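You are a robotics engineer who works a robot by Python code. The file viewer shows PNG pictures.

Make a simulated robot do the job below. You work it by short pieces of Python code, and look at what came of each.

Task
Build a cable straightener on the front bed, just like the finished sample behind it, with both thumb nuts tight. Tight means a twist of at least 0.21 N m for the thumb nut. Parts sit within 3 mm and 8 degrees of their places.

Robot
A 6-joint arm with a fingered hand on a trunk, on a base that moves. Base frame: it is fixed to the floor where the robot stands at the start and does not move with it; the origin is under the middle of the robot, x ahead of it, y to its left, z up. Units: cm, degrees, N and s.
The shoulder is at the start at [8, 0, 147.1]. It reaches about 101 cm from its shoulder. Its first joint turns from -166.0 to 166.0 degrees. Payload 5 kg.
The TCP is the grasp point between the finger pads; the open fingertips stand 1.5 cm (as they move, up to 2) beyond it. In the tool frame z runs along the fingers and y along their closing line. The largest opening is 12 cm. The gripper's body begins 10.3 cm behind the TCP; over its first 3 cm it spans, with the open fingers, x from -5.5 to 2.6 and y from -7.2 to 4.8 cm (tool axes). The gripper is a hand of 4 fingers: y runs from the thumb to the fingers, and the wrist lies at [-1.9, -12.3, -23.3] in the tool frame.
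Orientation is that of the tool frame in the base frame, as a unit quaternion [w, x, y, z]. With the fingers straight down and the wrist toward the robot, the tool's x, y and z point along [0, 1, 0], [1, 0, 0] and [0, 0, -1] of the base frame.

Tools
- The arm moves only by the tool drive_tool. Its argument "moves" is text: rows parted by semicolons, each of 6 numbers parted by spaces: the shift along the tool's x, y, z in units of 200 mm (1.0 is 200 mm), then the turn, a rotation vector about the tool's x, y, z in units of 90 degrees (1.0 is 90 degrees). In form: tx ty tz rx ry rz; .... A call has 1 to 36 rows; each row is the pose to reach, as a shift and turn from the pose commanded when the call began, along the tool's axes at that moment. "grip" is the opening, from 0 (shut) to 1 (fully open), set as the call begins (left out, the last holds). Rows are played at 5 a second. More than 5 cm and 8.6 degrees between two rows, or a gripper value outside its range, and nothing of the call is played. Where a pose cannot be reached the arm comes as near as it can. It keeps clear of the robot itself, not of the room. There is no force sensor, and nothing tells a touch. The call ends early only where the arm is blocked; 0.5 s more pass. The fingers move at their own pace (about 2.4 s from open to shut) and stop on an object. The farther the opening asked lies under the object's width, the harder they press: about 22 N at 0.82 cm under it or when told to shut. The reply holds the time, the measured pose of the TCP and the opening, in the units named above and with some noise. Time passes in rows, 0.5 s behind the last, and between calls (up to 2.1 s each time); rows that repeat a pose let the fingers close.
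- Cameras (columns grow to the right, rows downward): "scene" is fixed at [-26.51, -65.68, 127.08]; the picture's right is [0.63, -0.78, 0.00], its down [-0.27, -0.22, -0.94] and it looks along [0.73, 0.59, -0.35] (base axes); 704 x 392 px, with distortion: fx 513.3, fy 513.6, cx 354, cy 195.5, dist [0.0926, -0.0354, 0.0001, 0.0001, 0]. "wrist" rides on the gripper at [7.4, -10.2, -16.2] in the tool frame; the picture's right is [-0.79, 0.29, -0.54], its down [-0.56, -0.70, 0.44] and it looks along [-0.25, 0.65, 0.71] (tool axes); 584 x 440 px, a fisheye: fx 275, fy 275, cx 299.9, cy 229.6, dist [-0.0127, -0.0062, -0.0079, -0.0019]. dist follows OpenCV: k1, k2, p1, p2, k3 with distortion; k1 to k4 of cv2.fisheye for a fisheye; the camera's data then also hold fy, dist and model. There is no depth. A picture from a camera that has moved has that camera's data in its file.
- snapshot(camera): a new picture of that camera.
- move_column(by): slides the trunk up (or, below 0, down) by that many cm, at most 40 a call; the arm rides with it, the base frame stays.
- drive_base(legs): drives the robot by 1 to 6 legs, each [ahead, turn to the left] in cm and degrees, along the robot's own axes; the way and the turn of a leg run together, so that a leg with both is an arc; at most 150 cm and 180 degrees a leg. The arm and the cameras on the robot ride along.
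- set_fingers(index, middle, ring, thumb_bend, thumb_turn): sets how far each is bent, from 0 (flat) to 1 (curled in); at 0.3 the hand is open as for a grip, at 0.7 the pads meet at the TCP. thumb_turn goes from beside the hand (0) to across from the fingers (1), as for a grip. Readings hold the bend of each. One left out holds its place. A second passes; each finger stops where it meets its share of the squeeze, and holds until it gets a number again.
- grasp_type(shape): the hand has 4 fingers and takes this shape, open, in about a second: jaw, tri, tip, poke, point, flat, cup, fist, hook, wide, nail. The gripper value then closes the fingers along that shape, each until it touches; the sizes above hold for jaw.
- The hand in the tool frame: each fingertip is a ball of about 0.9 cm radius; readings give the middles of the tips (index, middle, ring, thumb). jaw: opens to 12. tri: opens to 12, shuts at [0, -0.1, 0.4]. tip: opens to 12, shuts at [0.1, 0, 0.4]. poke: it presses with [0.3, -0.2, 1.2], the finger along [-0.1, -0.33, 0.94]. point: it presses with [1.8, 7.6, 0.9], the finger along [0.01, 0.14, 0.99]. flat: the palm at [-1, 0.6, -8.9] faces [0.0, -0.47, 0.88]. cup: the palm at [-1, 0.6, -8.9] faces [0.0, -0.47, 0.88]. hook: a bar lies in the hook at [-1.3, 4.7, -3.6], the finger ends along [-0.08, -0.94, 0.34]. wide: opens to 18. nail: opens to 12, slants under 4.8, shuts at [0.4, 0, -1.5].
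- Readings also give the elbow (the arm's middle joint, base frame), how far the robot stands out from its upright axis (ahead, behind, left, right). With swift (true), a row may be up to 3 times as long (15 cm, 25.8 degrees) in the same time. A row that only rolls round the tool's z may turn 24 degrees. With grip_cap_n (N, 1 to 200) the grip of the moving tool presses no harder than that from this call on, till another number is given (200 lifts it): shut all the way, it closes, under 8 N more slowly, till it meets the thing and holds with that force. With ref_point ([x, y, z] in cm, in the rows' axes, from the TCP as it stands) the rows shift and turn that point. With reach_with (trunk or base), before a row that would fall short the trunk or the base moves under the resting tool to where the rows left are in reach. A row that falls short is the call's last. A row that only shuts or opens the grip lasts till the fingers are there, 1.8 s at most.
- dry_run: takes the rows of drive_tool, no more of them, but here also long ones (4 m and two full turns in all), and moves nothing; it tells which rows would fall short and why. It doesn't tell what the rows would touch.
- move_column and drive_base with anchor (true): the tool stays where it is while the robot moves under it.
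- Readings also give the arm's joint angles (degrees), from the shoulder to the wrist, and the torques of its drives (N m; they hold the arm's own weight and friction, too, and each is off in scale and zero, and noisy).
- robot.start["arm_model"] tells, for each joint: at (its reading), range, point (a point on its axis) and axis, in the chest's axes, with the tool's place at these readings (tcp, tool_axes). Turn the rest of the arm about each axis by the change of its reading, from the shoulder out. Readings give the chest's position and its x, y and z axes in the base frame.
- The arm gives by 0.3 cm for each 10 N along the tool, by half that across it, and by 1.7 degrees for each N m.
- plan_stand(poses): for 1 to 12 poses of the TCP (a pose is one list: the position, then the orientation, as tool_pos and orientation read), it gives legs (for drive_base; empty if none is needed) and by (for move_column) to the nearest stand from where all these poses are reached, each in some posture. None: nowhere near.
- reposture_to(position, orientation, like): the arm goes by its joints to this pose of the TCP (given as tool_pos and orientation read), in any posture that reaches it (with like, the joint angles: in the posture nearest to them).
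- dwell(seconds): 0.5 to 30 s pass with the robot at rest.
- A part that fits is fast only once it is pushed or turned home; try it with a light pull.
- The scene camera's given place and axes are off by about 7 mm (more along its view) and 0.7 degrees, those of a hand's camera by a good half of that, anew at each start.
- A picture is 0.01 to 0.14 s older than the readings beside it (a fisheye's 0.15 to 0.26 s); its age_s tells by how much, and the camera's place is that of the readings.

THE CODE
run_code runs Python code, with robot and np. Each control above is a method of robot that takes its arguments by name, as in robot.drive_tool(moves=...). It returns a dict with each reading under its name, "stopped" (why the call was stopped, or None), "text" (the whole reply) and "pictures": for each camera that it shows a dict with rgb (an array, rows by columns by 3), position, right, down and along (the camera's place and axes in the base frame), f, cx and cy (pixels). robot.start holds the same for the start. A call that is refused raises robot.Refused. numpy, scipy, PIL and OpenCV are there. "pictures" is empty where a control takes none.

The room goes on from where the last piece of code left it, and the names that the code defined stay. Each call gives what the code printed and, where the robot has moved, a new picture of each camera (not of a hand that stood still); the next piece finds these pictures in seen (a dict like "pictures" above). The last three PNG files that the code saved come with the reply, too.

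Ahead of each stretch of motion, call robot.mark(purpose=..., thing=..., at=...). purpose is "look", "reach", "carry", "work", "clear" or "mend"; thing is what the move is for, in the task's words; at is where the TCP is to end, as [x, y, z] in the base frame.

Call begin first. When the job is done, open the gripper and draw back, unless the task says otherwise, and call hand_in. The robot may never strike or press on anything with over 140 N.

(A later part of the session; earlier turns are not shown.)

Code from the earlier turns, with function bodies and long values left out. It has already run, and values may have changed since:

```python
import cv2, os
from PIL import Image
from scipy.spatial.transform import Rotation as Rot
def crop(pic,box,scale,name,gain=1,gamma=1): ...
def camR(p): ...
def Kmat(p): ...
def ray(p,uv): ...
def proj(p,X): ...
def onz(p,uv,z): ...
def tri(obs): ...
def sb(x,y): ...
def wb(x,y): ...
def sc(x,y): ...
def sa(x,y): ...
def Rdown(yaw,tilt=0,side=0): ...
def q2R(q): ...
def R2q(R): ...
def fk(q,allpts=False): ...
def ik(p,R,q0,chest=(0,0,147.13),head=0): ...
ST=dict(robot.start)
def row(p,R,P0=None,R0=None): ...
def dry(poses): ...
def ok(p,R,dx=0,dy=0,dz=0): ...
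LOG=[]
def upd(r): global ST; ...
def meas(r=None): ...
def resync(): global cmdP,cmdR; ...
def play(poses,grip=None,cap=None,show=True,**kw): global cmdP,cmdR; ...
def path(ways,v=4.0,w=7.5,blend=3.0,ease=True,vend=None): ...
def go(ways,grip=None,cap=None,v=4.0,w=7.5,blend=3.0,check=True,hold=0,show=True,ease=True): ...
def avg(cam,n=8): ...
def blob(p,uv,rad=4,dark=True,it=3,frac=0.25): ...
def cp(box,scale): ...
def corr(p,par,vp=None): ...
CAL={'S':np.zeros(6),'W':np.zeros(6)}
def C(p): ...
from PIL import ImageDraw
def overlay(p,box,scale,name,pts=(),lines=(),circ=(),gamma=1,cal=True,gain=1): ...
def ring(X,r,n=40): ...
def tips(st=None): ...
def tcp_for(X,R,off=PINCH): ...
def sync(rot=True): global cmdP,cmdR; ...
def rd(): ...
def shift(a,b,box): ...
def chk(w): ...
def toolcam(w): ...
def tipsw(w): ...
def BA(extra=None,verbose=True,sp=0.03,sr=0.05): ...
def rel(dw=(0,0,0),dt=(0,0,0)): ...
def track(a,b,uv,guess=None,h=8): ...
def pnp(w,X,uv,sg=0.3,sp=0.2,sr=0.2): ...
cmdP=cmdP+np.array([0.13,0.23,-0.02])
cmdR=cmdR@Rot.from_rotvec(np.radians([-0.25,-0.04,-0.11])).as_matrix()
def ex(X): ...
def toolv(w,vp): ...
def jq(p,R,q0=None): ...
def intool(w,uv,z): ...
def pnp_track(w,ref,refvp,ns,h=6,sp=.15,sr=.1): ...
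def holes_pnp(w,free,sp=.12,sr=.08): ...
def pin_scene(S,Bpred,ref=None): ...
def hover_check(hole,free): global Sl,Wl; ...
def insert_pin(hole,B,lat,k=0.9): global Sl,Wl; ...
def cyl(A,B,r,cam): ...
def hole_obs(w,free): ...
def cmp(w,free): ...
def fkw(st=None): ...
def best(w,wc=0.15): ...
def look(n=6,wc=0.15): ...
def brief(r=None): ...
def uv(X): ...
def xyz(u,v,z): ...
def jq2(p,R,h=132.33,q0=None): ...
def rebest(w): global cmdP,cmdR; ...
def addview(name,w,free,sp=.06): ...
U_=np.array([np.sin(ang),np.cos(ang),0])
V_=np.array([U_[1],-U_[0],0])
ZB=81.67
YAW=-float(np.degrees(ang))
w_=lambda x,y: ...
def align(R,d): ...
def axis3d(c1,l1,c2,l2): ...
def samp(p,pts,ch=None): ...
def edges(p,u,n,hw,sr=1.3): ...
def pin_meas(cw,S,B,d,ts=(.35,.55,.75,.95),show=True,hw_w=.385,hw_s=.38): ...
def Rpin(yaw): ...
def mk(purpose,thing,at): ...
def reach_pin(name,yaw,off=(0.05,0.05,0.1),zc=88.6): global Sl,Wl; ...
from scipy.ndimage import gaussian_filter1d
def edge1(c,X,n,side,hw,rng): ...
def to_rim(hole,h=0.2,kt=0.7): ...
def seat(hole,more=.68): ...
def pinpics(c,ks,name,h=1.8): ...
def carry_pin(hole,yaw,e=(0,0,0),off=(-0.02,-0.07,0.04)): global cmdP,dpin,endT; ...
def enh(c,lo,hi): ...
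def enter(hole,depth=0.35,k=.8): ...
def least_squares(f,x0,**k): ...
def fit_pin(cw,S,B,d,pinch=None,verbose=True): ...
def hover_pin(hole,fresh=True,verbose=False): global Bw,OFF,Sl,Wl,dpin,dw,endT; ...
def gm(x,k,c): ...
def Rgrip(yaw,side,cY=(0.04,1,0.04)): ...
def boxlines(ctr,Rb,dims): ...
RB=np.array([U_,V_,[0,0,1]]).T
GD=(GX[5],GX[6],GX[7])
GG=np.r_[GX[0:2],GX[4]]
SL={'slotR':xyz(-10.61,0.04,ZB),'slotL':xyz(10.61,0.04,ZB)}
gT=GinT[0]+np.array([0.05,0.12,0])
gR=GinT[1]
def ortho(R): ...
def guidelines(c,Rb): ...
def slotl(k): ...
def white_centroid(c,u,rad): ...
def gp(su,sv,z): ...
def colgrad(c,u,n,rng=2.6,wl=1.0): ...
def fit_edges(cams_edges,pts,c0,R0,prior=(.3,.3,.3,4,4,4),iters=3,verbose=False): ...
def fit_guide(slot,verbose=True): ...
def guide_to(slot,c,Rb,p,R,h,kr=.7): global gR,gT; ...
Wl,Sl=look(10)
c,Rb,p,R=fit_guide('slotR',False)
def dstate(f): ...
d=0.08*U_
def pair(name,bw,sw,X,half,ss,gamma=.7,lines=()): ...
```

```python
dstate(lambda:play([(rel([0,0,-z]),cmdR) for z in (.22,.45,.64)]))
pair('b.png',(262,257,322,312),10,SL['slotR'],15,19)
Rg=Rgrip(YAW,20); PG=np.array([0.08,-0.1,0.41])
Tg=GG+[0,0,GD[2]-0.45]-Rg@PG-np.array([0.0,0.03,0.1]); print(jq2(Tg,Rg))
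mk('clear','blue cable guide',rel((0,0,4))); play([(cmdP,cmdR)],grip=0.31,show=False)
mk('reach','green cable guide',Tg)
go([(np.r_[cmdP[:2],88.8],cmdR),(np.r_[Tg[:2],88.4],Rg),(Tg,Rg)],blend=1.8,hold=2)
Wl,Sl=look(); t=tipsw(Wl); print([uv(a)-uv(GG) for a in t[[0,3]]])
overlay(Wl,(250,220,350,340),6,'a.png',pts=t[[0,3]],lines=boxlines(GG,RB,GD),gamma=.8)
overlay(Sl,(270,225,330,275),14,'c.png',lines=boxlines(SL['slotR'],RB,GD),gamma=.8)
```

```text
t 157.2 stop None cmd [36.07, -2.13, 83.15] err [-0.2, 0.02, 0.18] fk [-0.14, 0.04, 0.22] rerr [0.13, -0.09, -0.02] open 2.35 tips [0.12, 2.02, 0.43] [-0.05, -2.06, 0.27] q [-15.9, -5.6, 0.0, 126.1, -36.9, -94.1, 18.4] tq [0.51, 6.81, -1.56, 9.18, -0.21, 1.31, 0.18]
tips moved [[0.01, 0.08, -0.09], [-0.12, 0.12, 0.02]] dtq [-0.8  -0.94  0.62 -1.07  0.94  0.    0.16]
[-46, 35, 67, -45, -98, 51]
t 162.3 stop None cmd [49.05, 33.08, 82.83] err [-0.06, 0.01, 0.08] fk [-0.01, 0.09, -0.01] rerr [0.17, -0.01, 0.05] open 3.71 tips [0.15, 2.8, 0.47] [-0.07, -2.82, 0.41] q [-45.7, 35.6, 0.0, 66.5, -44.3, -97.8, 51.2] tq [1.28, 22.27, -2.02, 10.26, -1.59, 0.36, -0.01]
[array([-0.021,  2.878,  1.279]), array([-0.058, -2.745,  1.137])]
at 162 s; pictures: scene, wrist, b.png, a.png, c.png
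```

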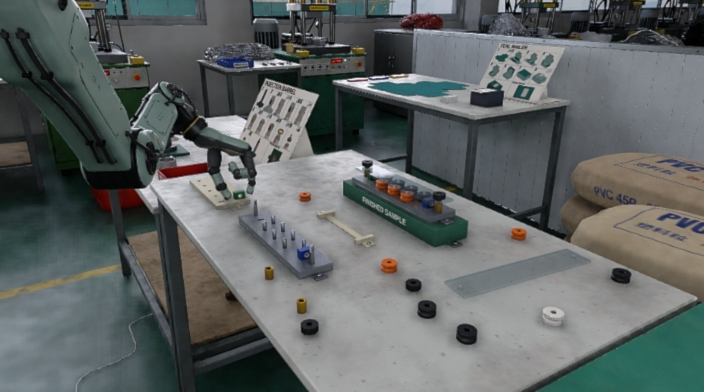

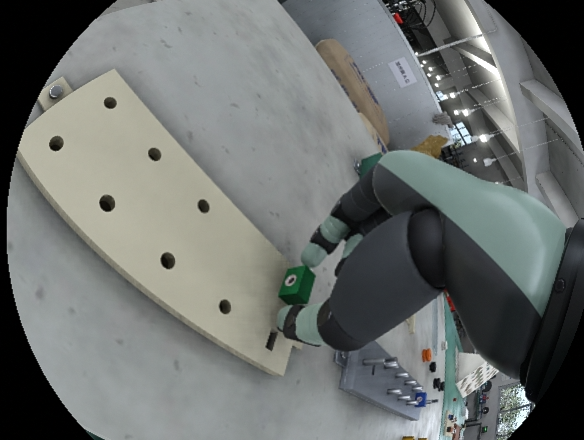

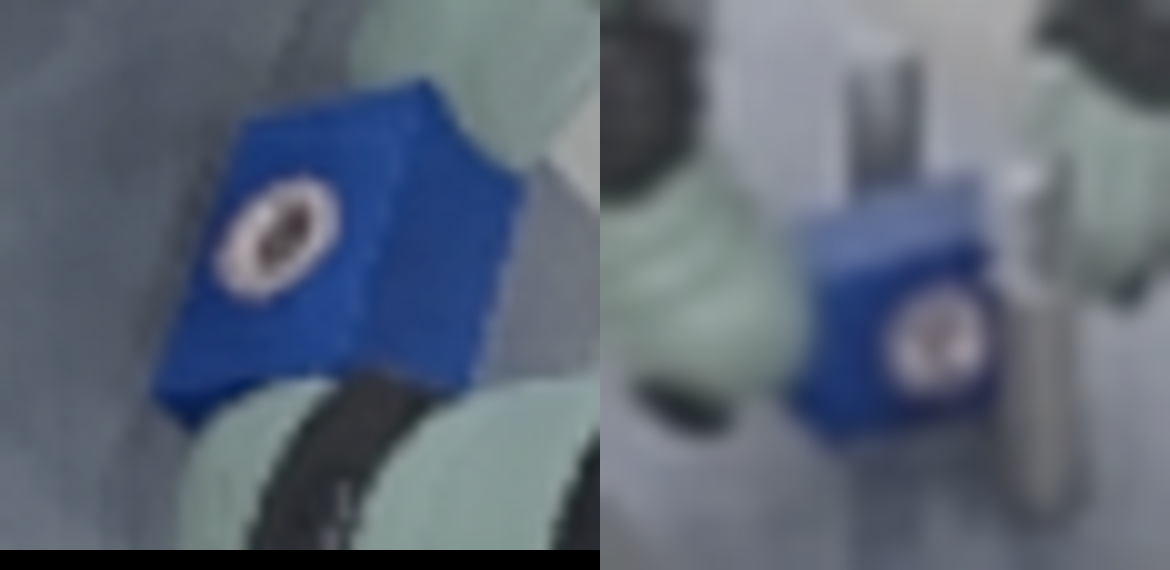

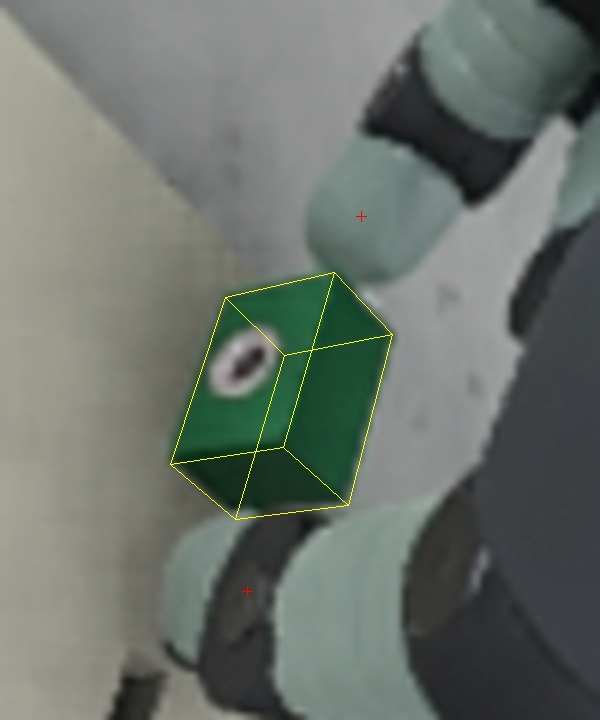

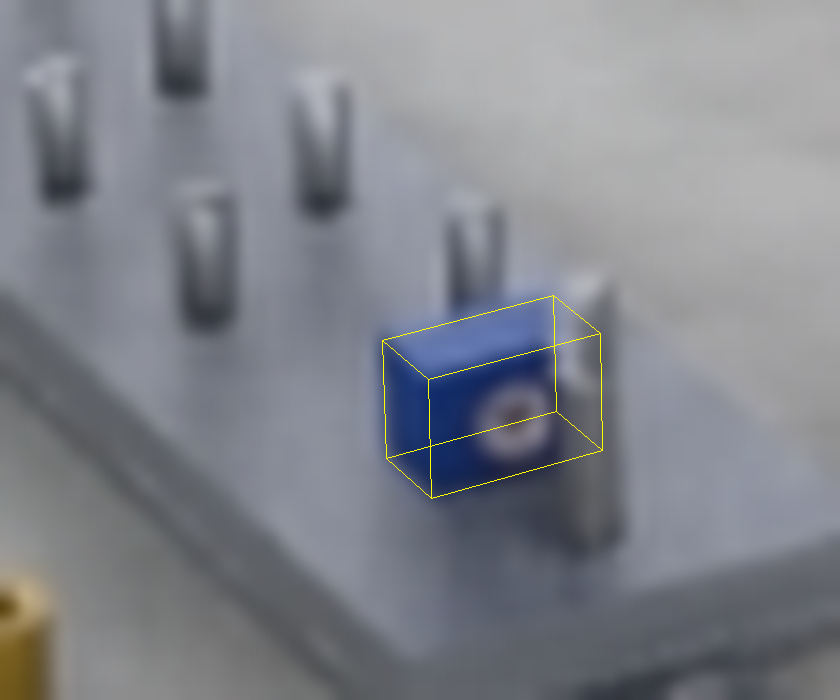

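```python
r=play([(cmdP,cmdR)],grip=0,cap=7)
Wa,_=look(3); pa,Ra=toolcam(Wa); gT=Ra.T@(GG-pa)+np.array([0.03,0.05,0]); gR=Ra.T@RB
R=ortho(RB@gR.T); T=SL['slotL']+[0,0,1.35]-R@gT-np.array([0,0.0,0.1])
mk('carry','green cable guide to the left slot',T-[0,0,1.35])
def lift_go(zs,ways,hold=2,**k):
    global cmdP
    p0=cmdP.copy(); ps=[(p0+[0,0,z],cmdR) for z in zs]; cmdP=ps[-1][0]
    ps+=path(ways,**k)+[(np.array(ways[-1][0],float),ways[-1][1])]*hold; cmdP=p0
    assert len(ps)<=36,len(ps); d=dry(ps); assert not d.get('would fall short'),d['text']
    return play(ps)
lift_go((.2,.6,1.3),[(np.r_[cmdP[:2],89.6],cmdR),(np.r_[T[:2],89.6],R),(T,R)],blend=1.5,v=3)
Wl,Sl=look(10); c,Rb,p,R=fit_guide('slotL')
overlay(Wl,(240,230,340,330),10,'b.png',gamma=.7,lines=slotl('slotL'))
```

```text
t 163.8 stop None cmd [49.05, 33.08, 82.83] err [-0.07, -0.0, 0.09] fk [0.0, 0.1, 0.04] rerr [0.17, -0.01, 0.05] open 2.02 tips [0.12, 2.07, 0.52] [0.05, -2.06, 0.41] q [-45.7, 35.6, 0.0, 66.6, -44.3, -97.8, 51.1] tq [1.39, 22.93, -1.84, 10.19, -1.74, 0.46, 0.01]
t 167.4 stop None cmd [42.66, 17.94, 84.59] err [-0.1, 0.17, 0.05] fk [-0.01, 0.14, -0.12] rerr [0.01, -0.05, -0.02] open 2.01 tips [0.12, 2.07, 0.52] [-0.01, -1.89, 0.38] q [-38.2, 14.9, 0.0, 103.0, -44.9, -104.1, 34.7] tq [1.72, 14.94, -1.67, 9.89, -1.41, 0.83, 0.01]
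fit [-0.057 -0.003 -0.021  0.     0.    -0.   ] sd [0.026 0.045 0.043 0.01  0.01  0.01 ] rms 0.45
fit [ 0.086 -0.018  0.023 -0.075 -0.946  2.176] sd [0.023 0.042 0.027 0.904 1.118 1.321] rms 1.01
   0 [-0.6  0.4 -0.3  0.4 -0.6  0. ]
   1 [1.4 0.  0.3]
   2 [-1.  -0.4  0.2 -0.5  0.3  0.8 -0.2  0.3]
   3 [-0.1 -0.5 -0.3 -0.3 -0.6 -0.3 -0.6 -0.4]
   4 [ 3.5 -1.8  3.4]
   5 [-1.   0.5]
   6 [-0.8 -0.2  0.6]
   7 [1.2 0.3]
  pts [ 2.2  1.3 -0.4 -0.7]
tang-slot (u,v,z) [0.141 0.077 0.47 ] rot (world) [-0.096 -0.904  2.132] true-cmd [ 0.021  0.129 -0.024]
at 167 s; pictures: scene, wrist, a.png, b.png
```

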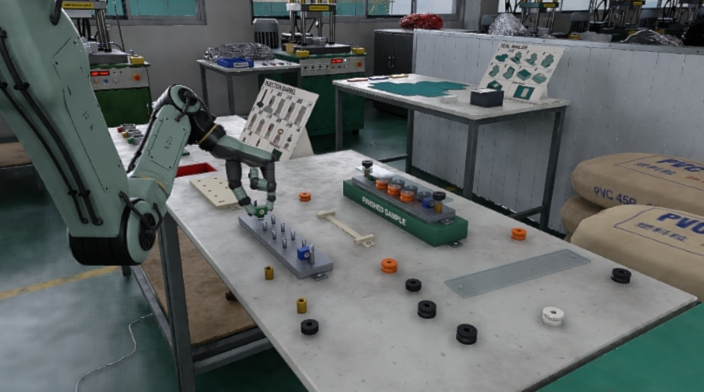

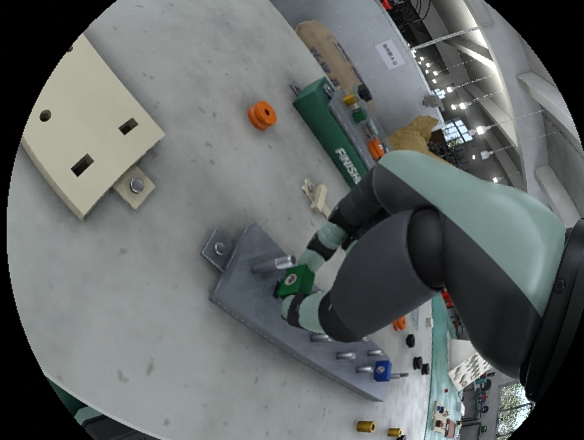

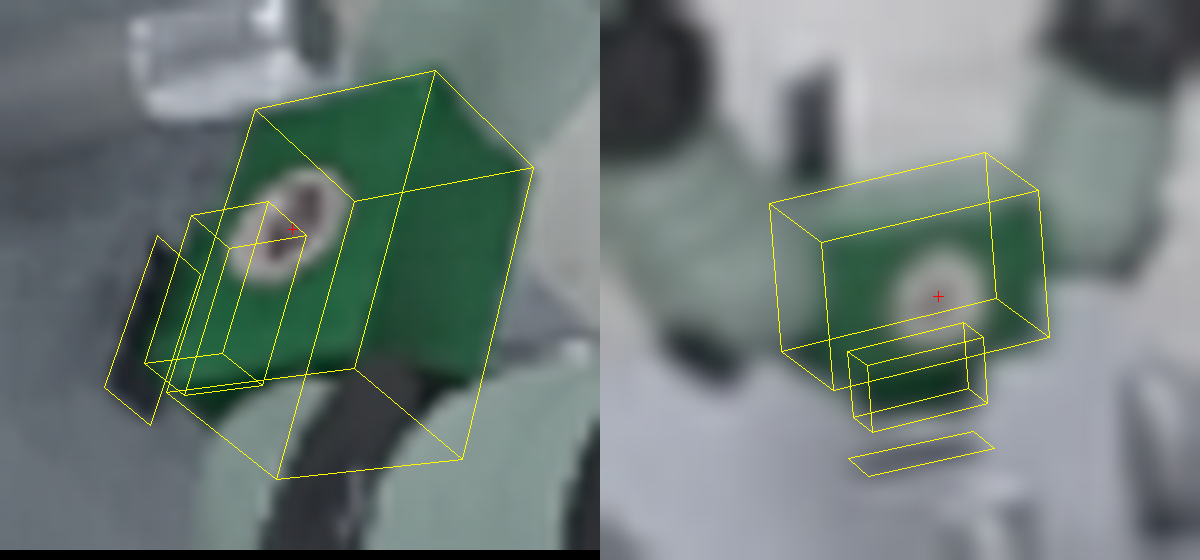

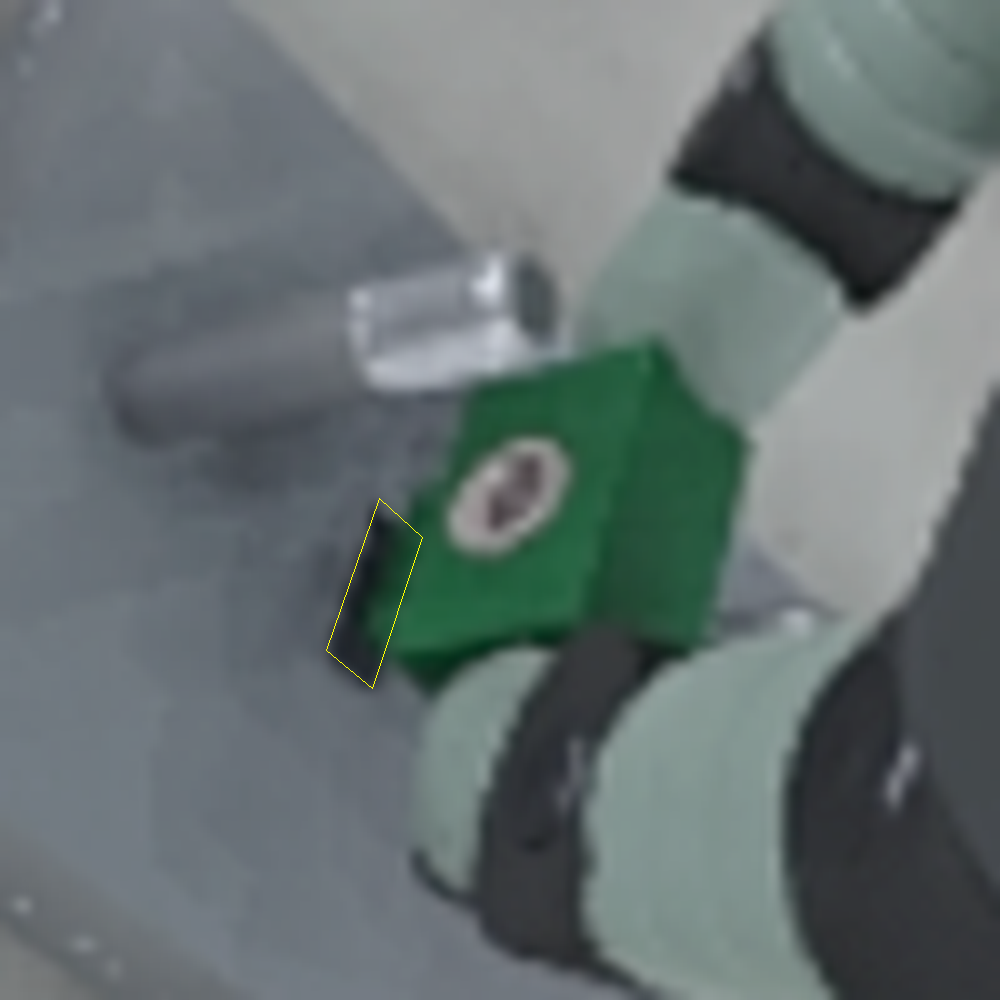

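```python
guide_to('slotL',c,Rb,p,R,.22,kr=.3)
Wl,Sl=look(10); c,Rb,p,R=fit_guide('slotL',False)
e=SL['slotL']-(c-Rb[:,2]*.78)
if np.linalg.norm(e[:2])<.14:
    d=e*[.8,.8,0]; h=-e[2]
    dstate(lambda:play([(rel(d+[0,0,-z]),cmdR) for z in (.3*h,.8*h,h+.16,h+.32,h+.32)]))
    pair('b.png',(262,257,322,312),10,SL['slotL'],15,19)
```

```text
t 168.1 stop None cmd [42.56, 17.83, 84.34] err [0.0, 0.09, 0.04] fk [0.05, 0.17, -0.06] rerr [-0.22, -0.01, -0.05] open 2.01 tips [0.12, 2.07, 0.52] [-0.01, -1.89, 0.38] q [-38.2, 14.8, 0.0, 102.8, -45.0, -104.1, 35.3] tq [1.09, 16.27, -1.98, 10.07, -1.49, 0.73, 0.0]
fit [ 0.001  0.044 -0.063  0.     0.    -0.   ] sd [0.029 0.061 0.059 0.01  0.01  0.01 ] rms 0.55
fit [ 0.128  0.031  0.043 -1.326 -6.886  6.407] sd [0.056 0.08  0.061 1.216 2.567 2.793] rms 1.69
tang-slot (u,v,z) [0.059 0.237 0.328] rot (world) [-1.453 -7.803  8.067] true-cmd [0.03  0.091 0.034]
at 168 s; pictures: scene, wrist, a.png
```

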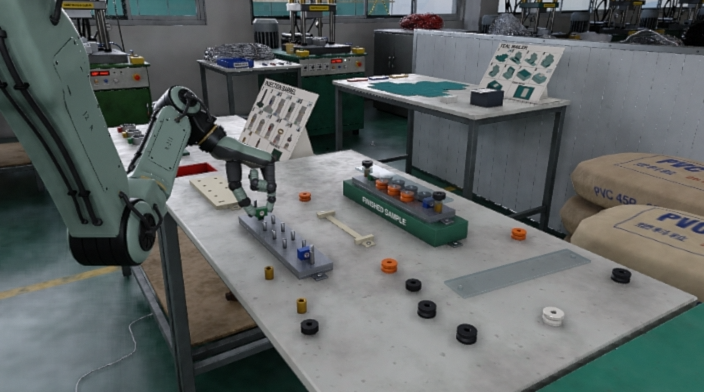

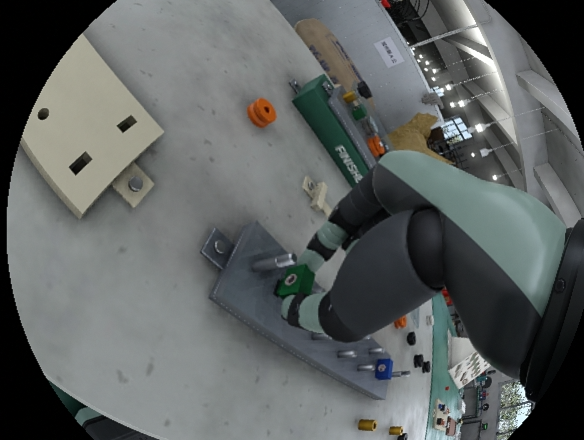

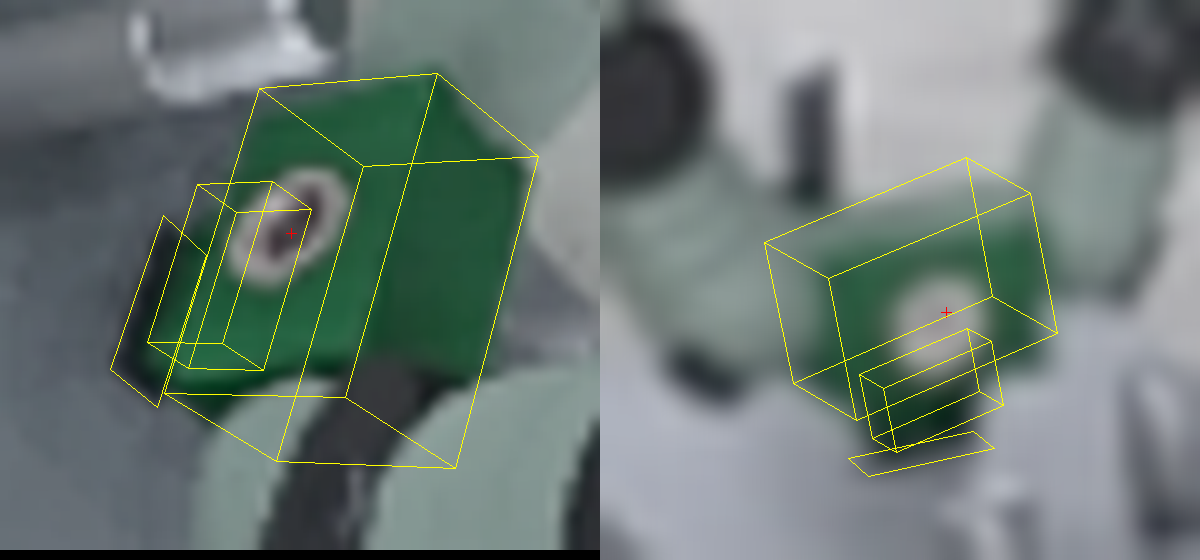

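```python
import inspect
W,S=look(6)
p,R=toolcam(W)
c_=p+R@gT; Rb_=R@gR
print(p, c_, c_-Rb_[:,2]*1.6-SL['slotL'], Rot.from_matrix(RB@Rb_.T).as_rotvec(degrees=True))
L=guidelines(c_,Rb_)+slotl('slotL')
u=proj(C(W),c_).astype(int); print(u)
box=(u[0]-45,u[1]-40,u[0]+45,u[1]+45)
i1=overlay(W,box,8,'a.png',gamma=.7,lines=L); i2=overlay(W,box,8,'a.png',gamma=.7)
im=Image.new('RGB',(i1.width*2,i1.height)); im.paste(i1,(0,0)); im.paste(i2,(i1.width,0)); im.save('a.png')
u=proj(C(S),c_).astype(int); box=(u[0]-25,u[1]-25,u[0]+25,u[1]+25)
i1=overlay(S,box,12,'b.png',gamma=.7,lines=L); i2=overlay(S,box,12,'b.png',gamma=.7)
im=Image.new('RGB',(i1.width*2,i1.height)); im.paste(i1,(0,0)); im.paste(i2,(i1.width,0)); im.save('b.png')
crop(S,(0,0,704,392),2,'c.png')
```

```text
[42.588 17.967 84.312] [42.648 17.901 82.665] [ 0.036  0.005 -0.605] [ 0.08   0.931 -1.654]
[288 285]
at 168 s; pictures: a.png, b.png, c.png
```

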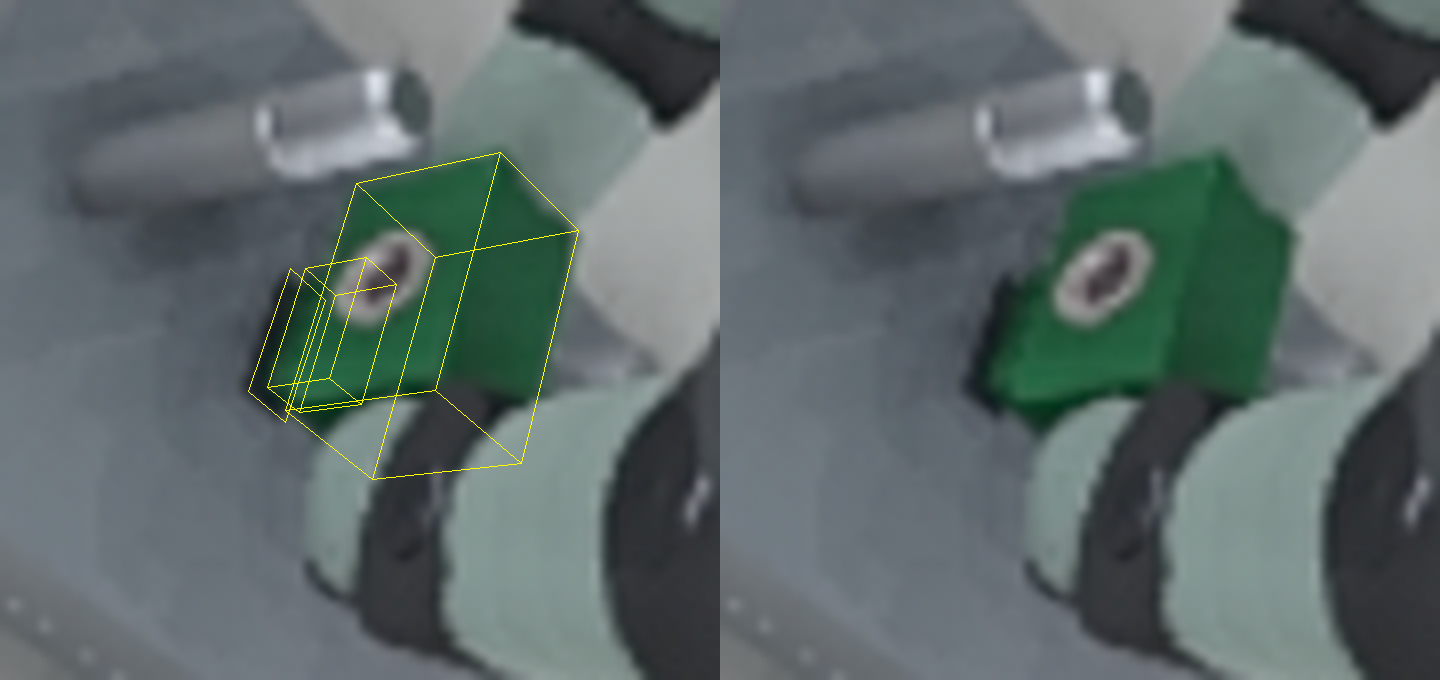

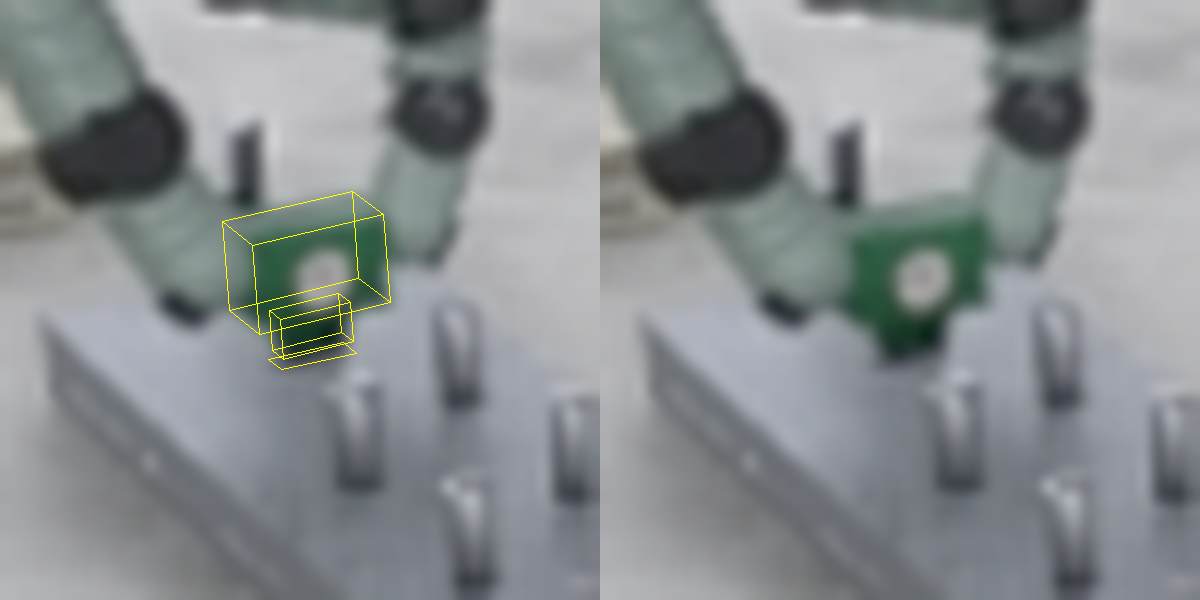

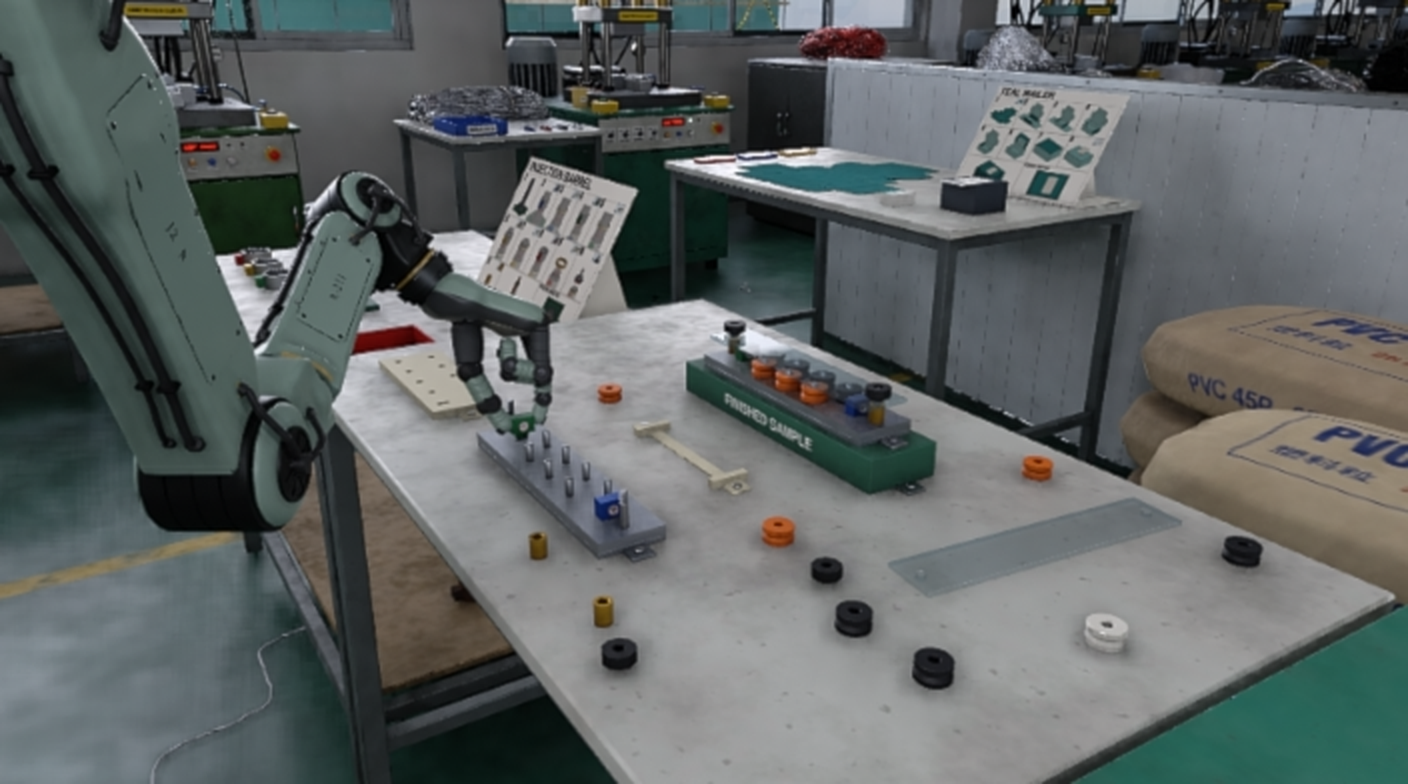

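```python
mk('carry','green guide',cmdP+[0,0,-1.15])
p0=cmdP.copy()
dstate(lambda:play([(p0+[0,0,-z],cmdR) for z in (.15,.3,.45,.6,.6,.6)]))
print(fkw()[0]-cmdP)
W,S=pair('a.png',(243,245,333,330),7,SL['slotL']+[0,0,1],25,12)
```

```text
t 169.4 stop None cmd [42.56, 17.83, 83.74] err [-0.03, 0.09, 0.21] fk [-0.02, 0.09, 0.25] rerr [-0.49, 0.22, 0.07] open 2.03 tips [0.12, 2.07, 0.52] [-0.1, -1.92, 0.44] q [-38.2, 14.5, 0.0, 102.6, -45.0, -103.7, 35.7] tq [1.31, 12.21, -2.33, 8.3, -0.68, 0.16, 0.01]
tips moved [[0.0, 0.0, 0.0], [-0.09, -0.03, 0.06]] dtq [ 0.22 -4.06 -0.35 -1.77  0.81 -0.57  0.01]
[-0.023  0.086  0.251]
at 169 s; pictures: scene, wrist, a.png
```

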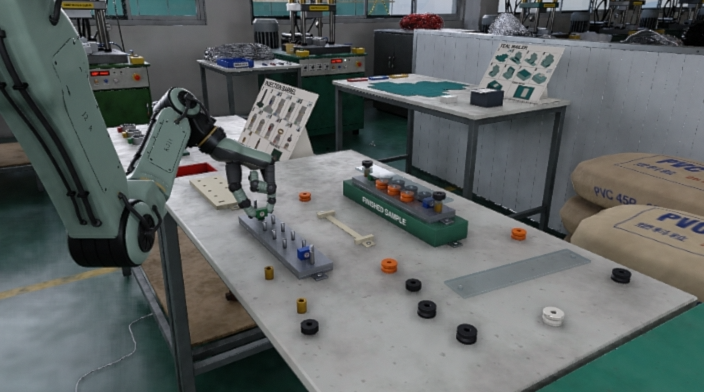

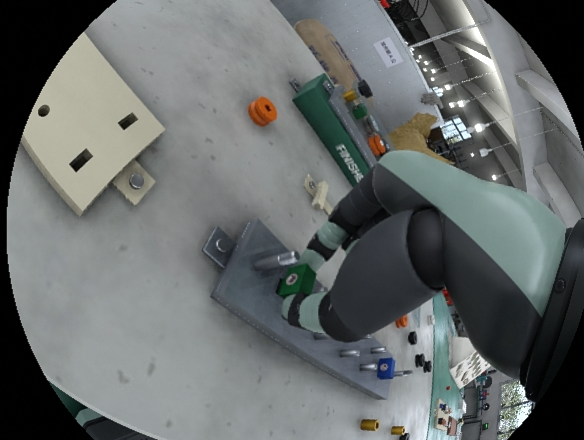

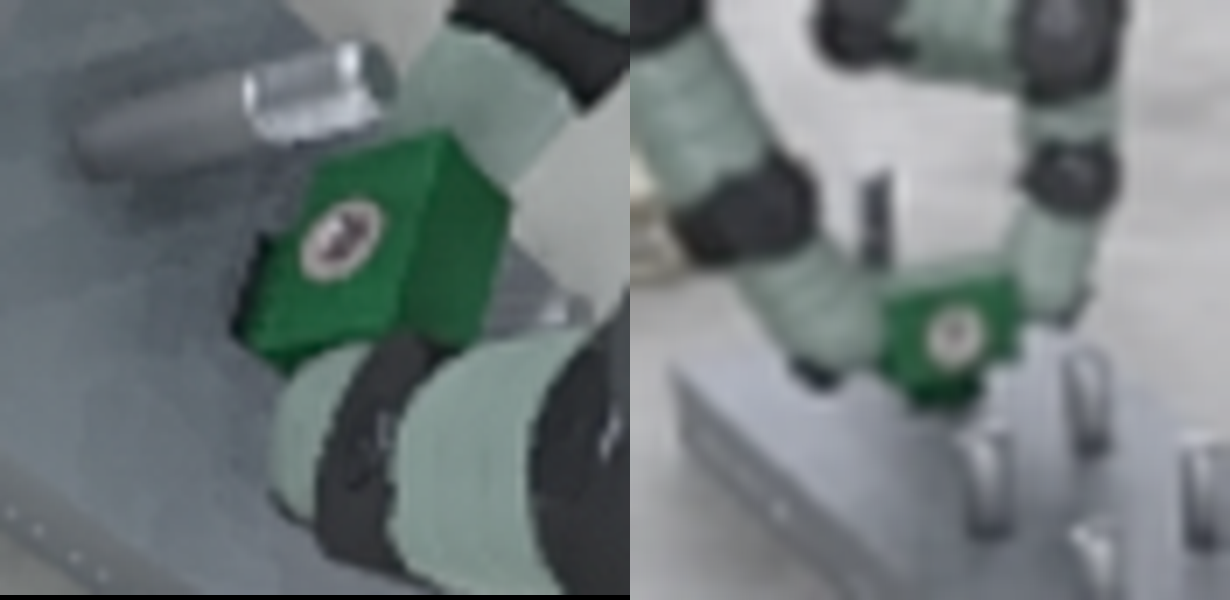

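```python
for p_,R_,r in LOG[-22:]:
    print(p_.round(2), r['time_s'], np.round(np.array(r['tool_pos'])-p_,2), r['opening'], r['joint torques'])
W,S=look(8)
p,R=toolcam(W)
c_=p+R@gT; Rb_=R@gR
print(p, c_, c_-Rb_[:,2]*.8-SL['slotL'], Rot.from_matrix(RB@Rb_.T).as_rotvec(degrees=True))
L=guidelines(c_,Rb_)+slotl('slotL')
u=proj(C(W),c_).astype(int); print(u)
box=(u[0]-25,u[1]-30,u[0]+35,u[1]+30)
i1=overlay(W,box,12,'a.png',gamma=.6,lines=L); i2=overlay(W,box,12,'a.png',gamma=.6)
im=Image.new('RGB',(i1.width*2,i1.height)); im.paste(i1,(0,0)); im.paste(i2,(i1.width,0)); im.save('a.png')
u=proj(C(S),c_).astype(int); box=(u[0]-16,u[1]-18,u[0]+16,u[1]+14)
i1=overlay(S,box,20,'b.png',gamma=.7,lines=L); i2=overlay(S,box,20,'b.png',gamma=.7)
im=Image.new('RGB',(i1.width*2,i1.height)); im.paste(i1,(0,0)); im.paste(i2,(i1.width,0)); im.save('b.png')
```

```text
[38.32  8.42 83.32] 128.4 [-0.08  0.06  0.2 ] 0.01 [0.91, 8.51, -1.63, 9.22, -1.05, 0.52, -0.02]
[38.32  8.42 83.32] 130.1 [0.07 0.09 0.1 ] 2.06 [0.87, 11.13, -1.76, 10.13, -1.55, 0.96, 0.01]
[54.7  50.29 83.01] 134.1 [-0.06  0.04  0.06] 1.91 [1.31, 26.7, -2.0, 10.7, -1.13, 1.23, 0.13]
[54.7  50.29 83.01] 135.8 [-0.04  0.04  0.06] 0.32 [1.09, 25.57, -1.94, 11.64, -1.09, 1.06, 0.03]
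[39.5  12.96 84.99] 140.1 [ 0.08  0.14 -0.03] 0.33 [1.15, 12.06, -2.27, 9.87, -1.48, 0.93, -0.04]
[39.52 12.98 83.84] 141.0 [0.03 0.01 0.17] 0.33 [1.6, 11.68, -1.82, 9.95, -1.58, 0.88, 0.04]
[39.52 12.98 83.22] 141.9 [0.13 0.06 0.16] 0.33 [1.12, 11.44, -1.7, 9.7, -1.47, 0.52, -0.01]
[39.52 12.98 83.22] 143.4 [0.1  0.04 0.11] 2.12 [0.85, 12.08, -2.09, 10.25, -1.66, 0.78, 0.04]
[44.6  34.52 84.37] 146.1 [-0.06 -0.08  0.04] 2.73 [0.92, 21.53, -1.7, 9.75, -1.54, 0.46, 0.0]
[44.65 34.58 82.85] 147.4 [-0.07  0.1   0.09] 2.82 [1.48, 20.24, -1.58, 9.46, -1.49, 0.39, -0.03]
[44.75 34.55 82.85] 149.4 [0.14 0.05 0.04] 2.31 [0.63, 22.26, -2.29, 10.12, -1.61, 0.36, -0.05]
[44.75 34.55 85.25] 151.0 [ 0.08 -0.07  0.04] 2.29 [0.93, 22.58, -2.1, 10.18, -1.67, 0.49, 0.02]
[35.89 -2.07 84.71] 154.5 [-0.02  0.01  0.07] 2.27 [1.12, 6.91, -1.93, 10.15, -1.2, 1.19, 0.0]
[36.04 -2.21 84.37] 155.2 [-0.07 -0.06  0.08] 2.27 [0.33, 8.26, -1.99, 10.41, -1.27, 1.15, -0.1]
[36.07 -2.13 83.79] 156.3 [-0.12  0.01  0.03] 2.29 [1.31, 7.75, -2.18, 10.25, -1.15, 1.31, 0.02]
[36.07 -2.13 83.15] 157.2 [-0.2   0.02  0.18] 2.35 [0.51, 6.81, -1.56, 9.18, -0.21, 1.31, 0.18]
[36.07 -2.13 83.15] 158.7 [0.03 0.09 0.18] 4.05 [1.4, 6.5, -1.79, 9.16, -0.87, 0.52, -0.1]
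[49.05 33.08 82.83] 162.3 [-0.06  0.01  0.08] 3.71 [1.28, 22.27, -2.02, 10.26, -1.59, 0.36, -0.01]
[49.05 33.08 82.83] 163.8 [-0.07 -0.    0.09] 2.02 [1.39, 22.93, -1.84, 10.19, -1.74, 0.46, 0.01]
[42.66 17.94 84.59] 167.4 [-0.1   0.17  0.05] 2.01 [1.72, 14.94, -1.67, 9.89, -1.41, 0.83, 0.01]
[42.56 17.83 84.34] 168.1 [0.   0.09 0.04] 2.01 [1.09, 16.27, -1.98, 10.07, -1.49, 0.73, 0.0]
[42.56 17.83 83.74] 169.4 [-0.03  0.09  0.21] 2.03 [1.31, 12.21, -2.33, 8.3, -0.68, 0.16, 0.01]
[42.549 17.917 83.942] [42.615 17.852 82.295] [-0.007 -0.042 -0.175] [ 0.036  1.152 -1.66 ]
[288 285]
at 169 s; pictures: a.png, b.png
```

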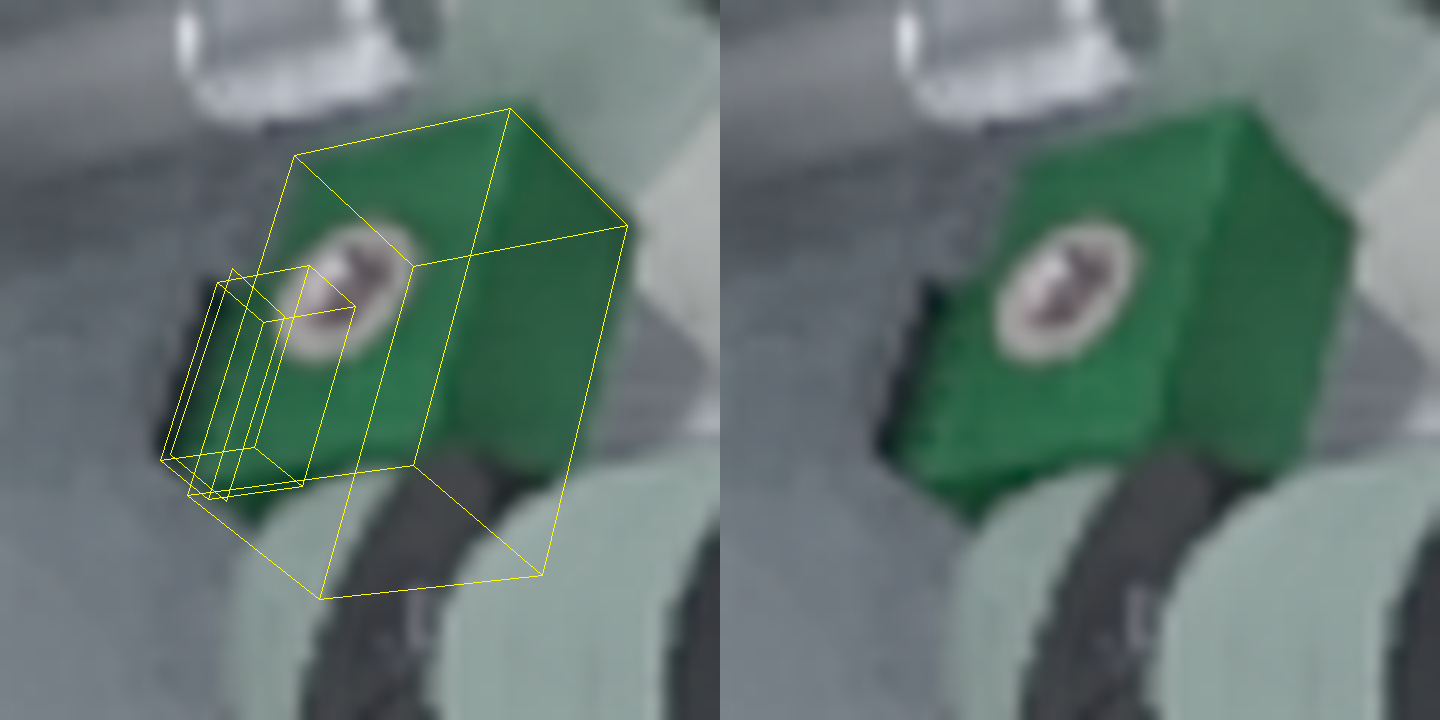

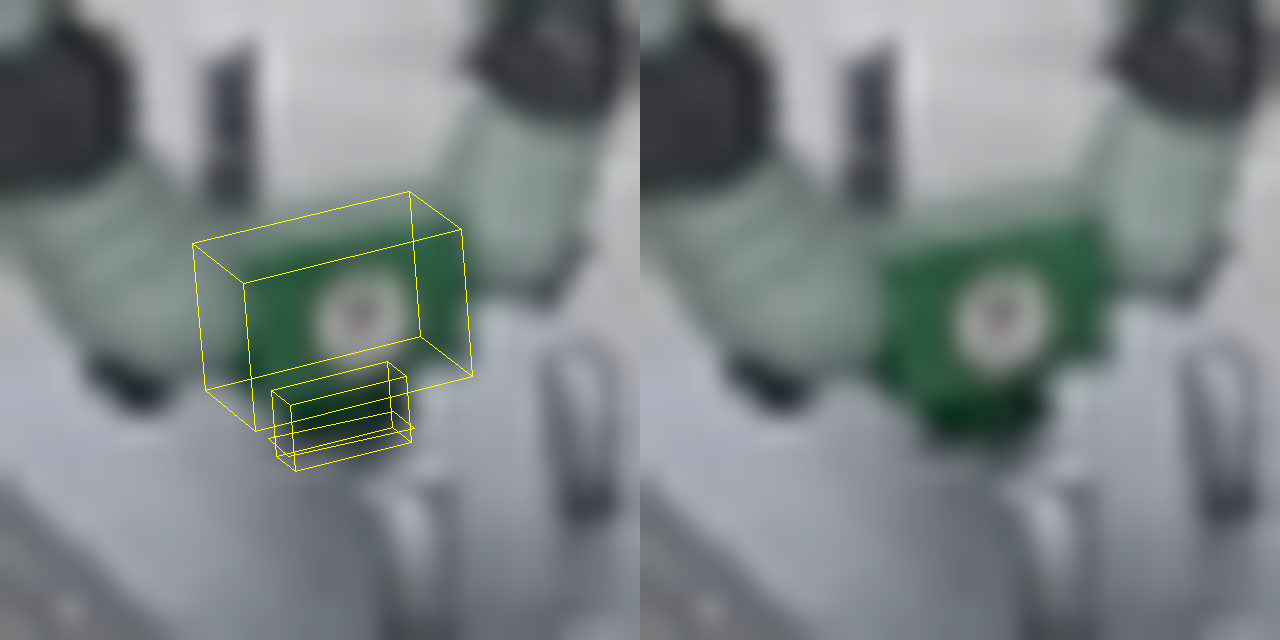

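```python
cw=C(W)
# rectify onto the bed plane around the slot
def rect(cam,X0,z,hu,hv,res=0.01):
    us=np.arange(hu,-hu,-res); vs=np.arange(hv,-hv,-res)
    UU,VV=np.meshgrid(us,vs)
    P=np.array([X0[0],X0[1],z])+UU[...,None]*U_+VV[...,None]*V_
    q=proj(cam,P.reshape(-1,3)).reshape(*UU.shape,2).astype(np.float32)
    return cv2.remap(cam['rgb'].astype(np.float32),q[...,0],q[...,1],cv2.INTER_CUBIC),us,vs
import cv2
print(U_,V_)
a,us,vs=rect(cw,SL['slotL'],ZB,1.2,1.5,.005)
b,_,_=rect(C(S),SL['slotL'],ZB,1.2,1.5,.005)
def drawrect(a):
    im=Image.fromarray(np.clip(255*(np.clip(a,0,255)/255)**.6,0,255).astype(np.uint8)); d=ImageDraw.Draw(im)
    d.rectangle([(1.2-.29)/.005,(1.5-.735)/.005,(1.2+.29)/.005,(1.5+.735)/.005],outline='yellow'); return im
im=Image.new('RGB',(960,600)); im.paste(drawrect(a),(0,0)); im.paste(drawrect(b),(480,0)); im.save('a.png')
for v in (.5,0,-.5):
    i=np.argmin(abs(vs-v)); pr=a[i-10:i+10].mean(0)
    print(v,[(round(us[j],2),pr[j].round().astype(int).tolist()) for j in range(130,250,8)])
```

```text
[0.317 0.949 0.   ] [ 0.949 -0.317  0.   ]
0.5 [(np.float64(0.55), [40, 46, 51]), (np.float64(0.51), [33, 38, 43]), (np.float64(0.47), [24, 30, 34]), (np.float64(0.43), [17, 23, 27]), (np.float64(0.39), [12, 18, 21]), (np.float64(0.35), [9, 16, 17]), (np.float64(0.31), [7, 16, 16]), (np.float64(0.27), [6, 18, 15]), (np.float64(0.23), [6, 21, 15]), (np.float64(0.19), [7, 25, 16]), (np.float64(0.15), [8, 29, 18]), (np.float64(0.11), [9, 33, 19]), (np.float64(0.07), [10, 37, 20]), (np.float64(0.03), [11, 41, 23]), (np.float64(-0.01), [13, 44, 25])]
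0 [(np.float64(0.55), [42, 47, 52]), (np.float64(0.51), [34, 38, 43]), (np.float64(0.47), [25, 29, 33]), (np.float64(0.43), [18, 22, 25]), (np.float64(0.39), [14, 18, 21]), (np.float64(0.35), [11, 17, 18]), (np.float64(0.31), [9, 18, 16]), (np.float64(0.27), [8, 20, 16]), (np.float64(0.23), [9, 23, 17]), (np.float64(0.19), [10, 28, 19]), (np.float64(0.15), [11, 33, 21]), (np.float64(0.11), [13, 38, 23]), (np.float64(0.07), [14, 43, 26]), (np.float64(0.03), [14, 46, 27]), (np.float64(-0.01), [14, 47, 28])]
-0.5 [(np.float64(0.55), [40, 44, 49]), (np.float64(0.51), [36, 40, 45]), (np.float64(0.47), [28, 32, 36]), (np.float64(0.43), [19, 23, 26]), (np.float64(0.39), [11, 17, 18]), (np.float64(0.35), [7, 14, 13]), (np.float64(0.31), [6, 14, 12]), (np.float64(0.27), [6, 17, 13]), (np.float64(0.23), [7, 22, 15]), (np.float64(0.19), [7, 26, 16]), (np.float64(0.15), [7, 30, 17]), (np.float64(0.11), [8, 34, 19]), (np.float64(0.07), [9, 39, 22]), (np.float64(0.03), [10, 44, 25]), (np.float64(-0.01), [13, 50, 29])]
at 169 s; pictures: a.png
```

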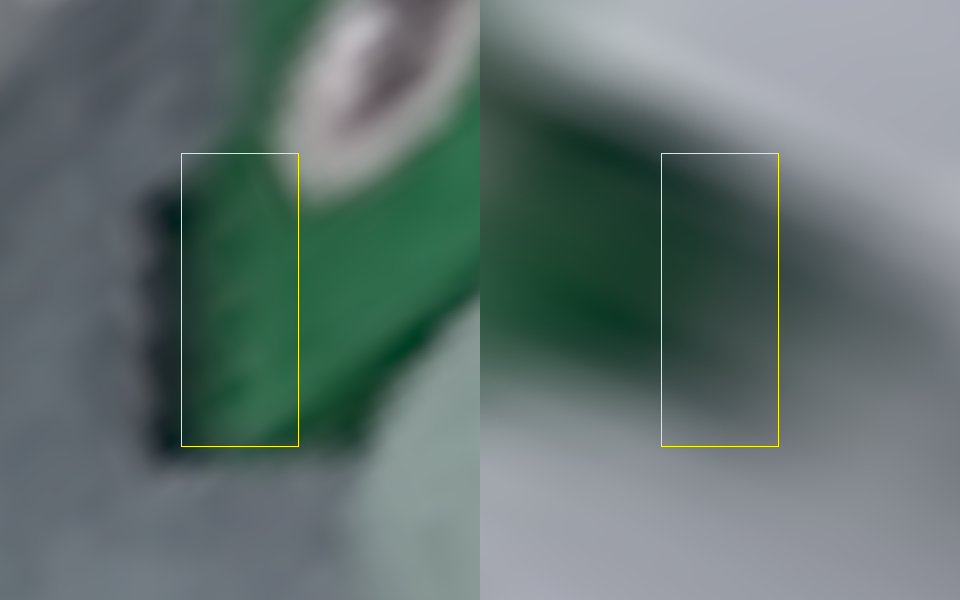

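```python
p1=cmdP+.12*U_+.02*V_
mk('mend','green guide',p1+[0,0,-.5])
dstate(lambda:play([(cmdP+[0,0,.3],cmdR),(cmdP+[0,0,.55],cmdR),(p1+[0,0,.55],cmdR),(p1+[0,0,.45],cmdR),(p1+[0,0,.3],cmdR),(p1+[0,0,.15],cmdR),(p1,cmdR),(p1,cmdR),(p1,cmdR)]))
W,S=pair('a.png',(258,250,328,320),8,SL['slotL']+[0,0,1],20,14)
```

```text
t 171.4 stop None cmd [42.61, 17.94, 83.74] err [0.02, 0.05, 0.02] fk [0.01, 0.13, 0.09] rerr [-0.1, 0.06, 0.09] open 2.02 tips [0.12, 2.07, 0.52] [0.0, -1.97, 0.36] q [-38.2, 14.7, 0.0, 102.2, -44.8, -103.7, 35.8] tq [1.6, 15.16, -1.79, 9.9, -1.55, 0.86, -0.02]
tips moved [[0.0, 0.0, 0.0], [0.1, -0.05, -0.08]] dtq [ 0.29  2.95  0.54  1.6  -0.87  0.7  -0.03]
at 171 s; pictures: scene, wrist, a.png
```

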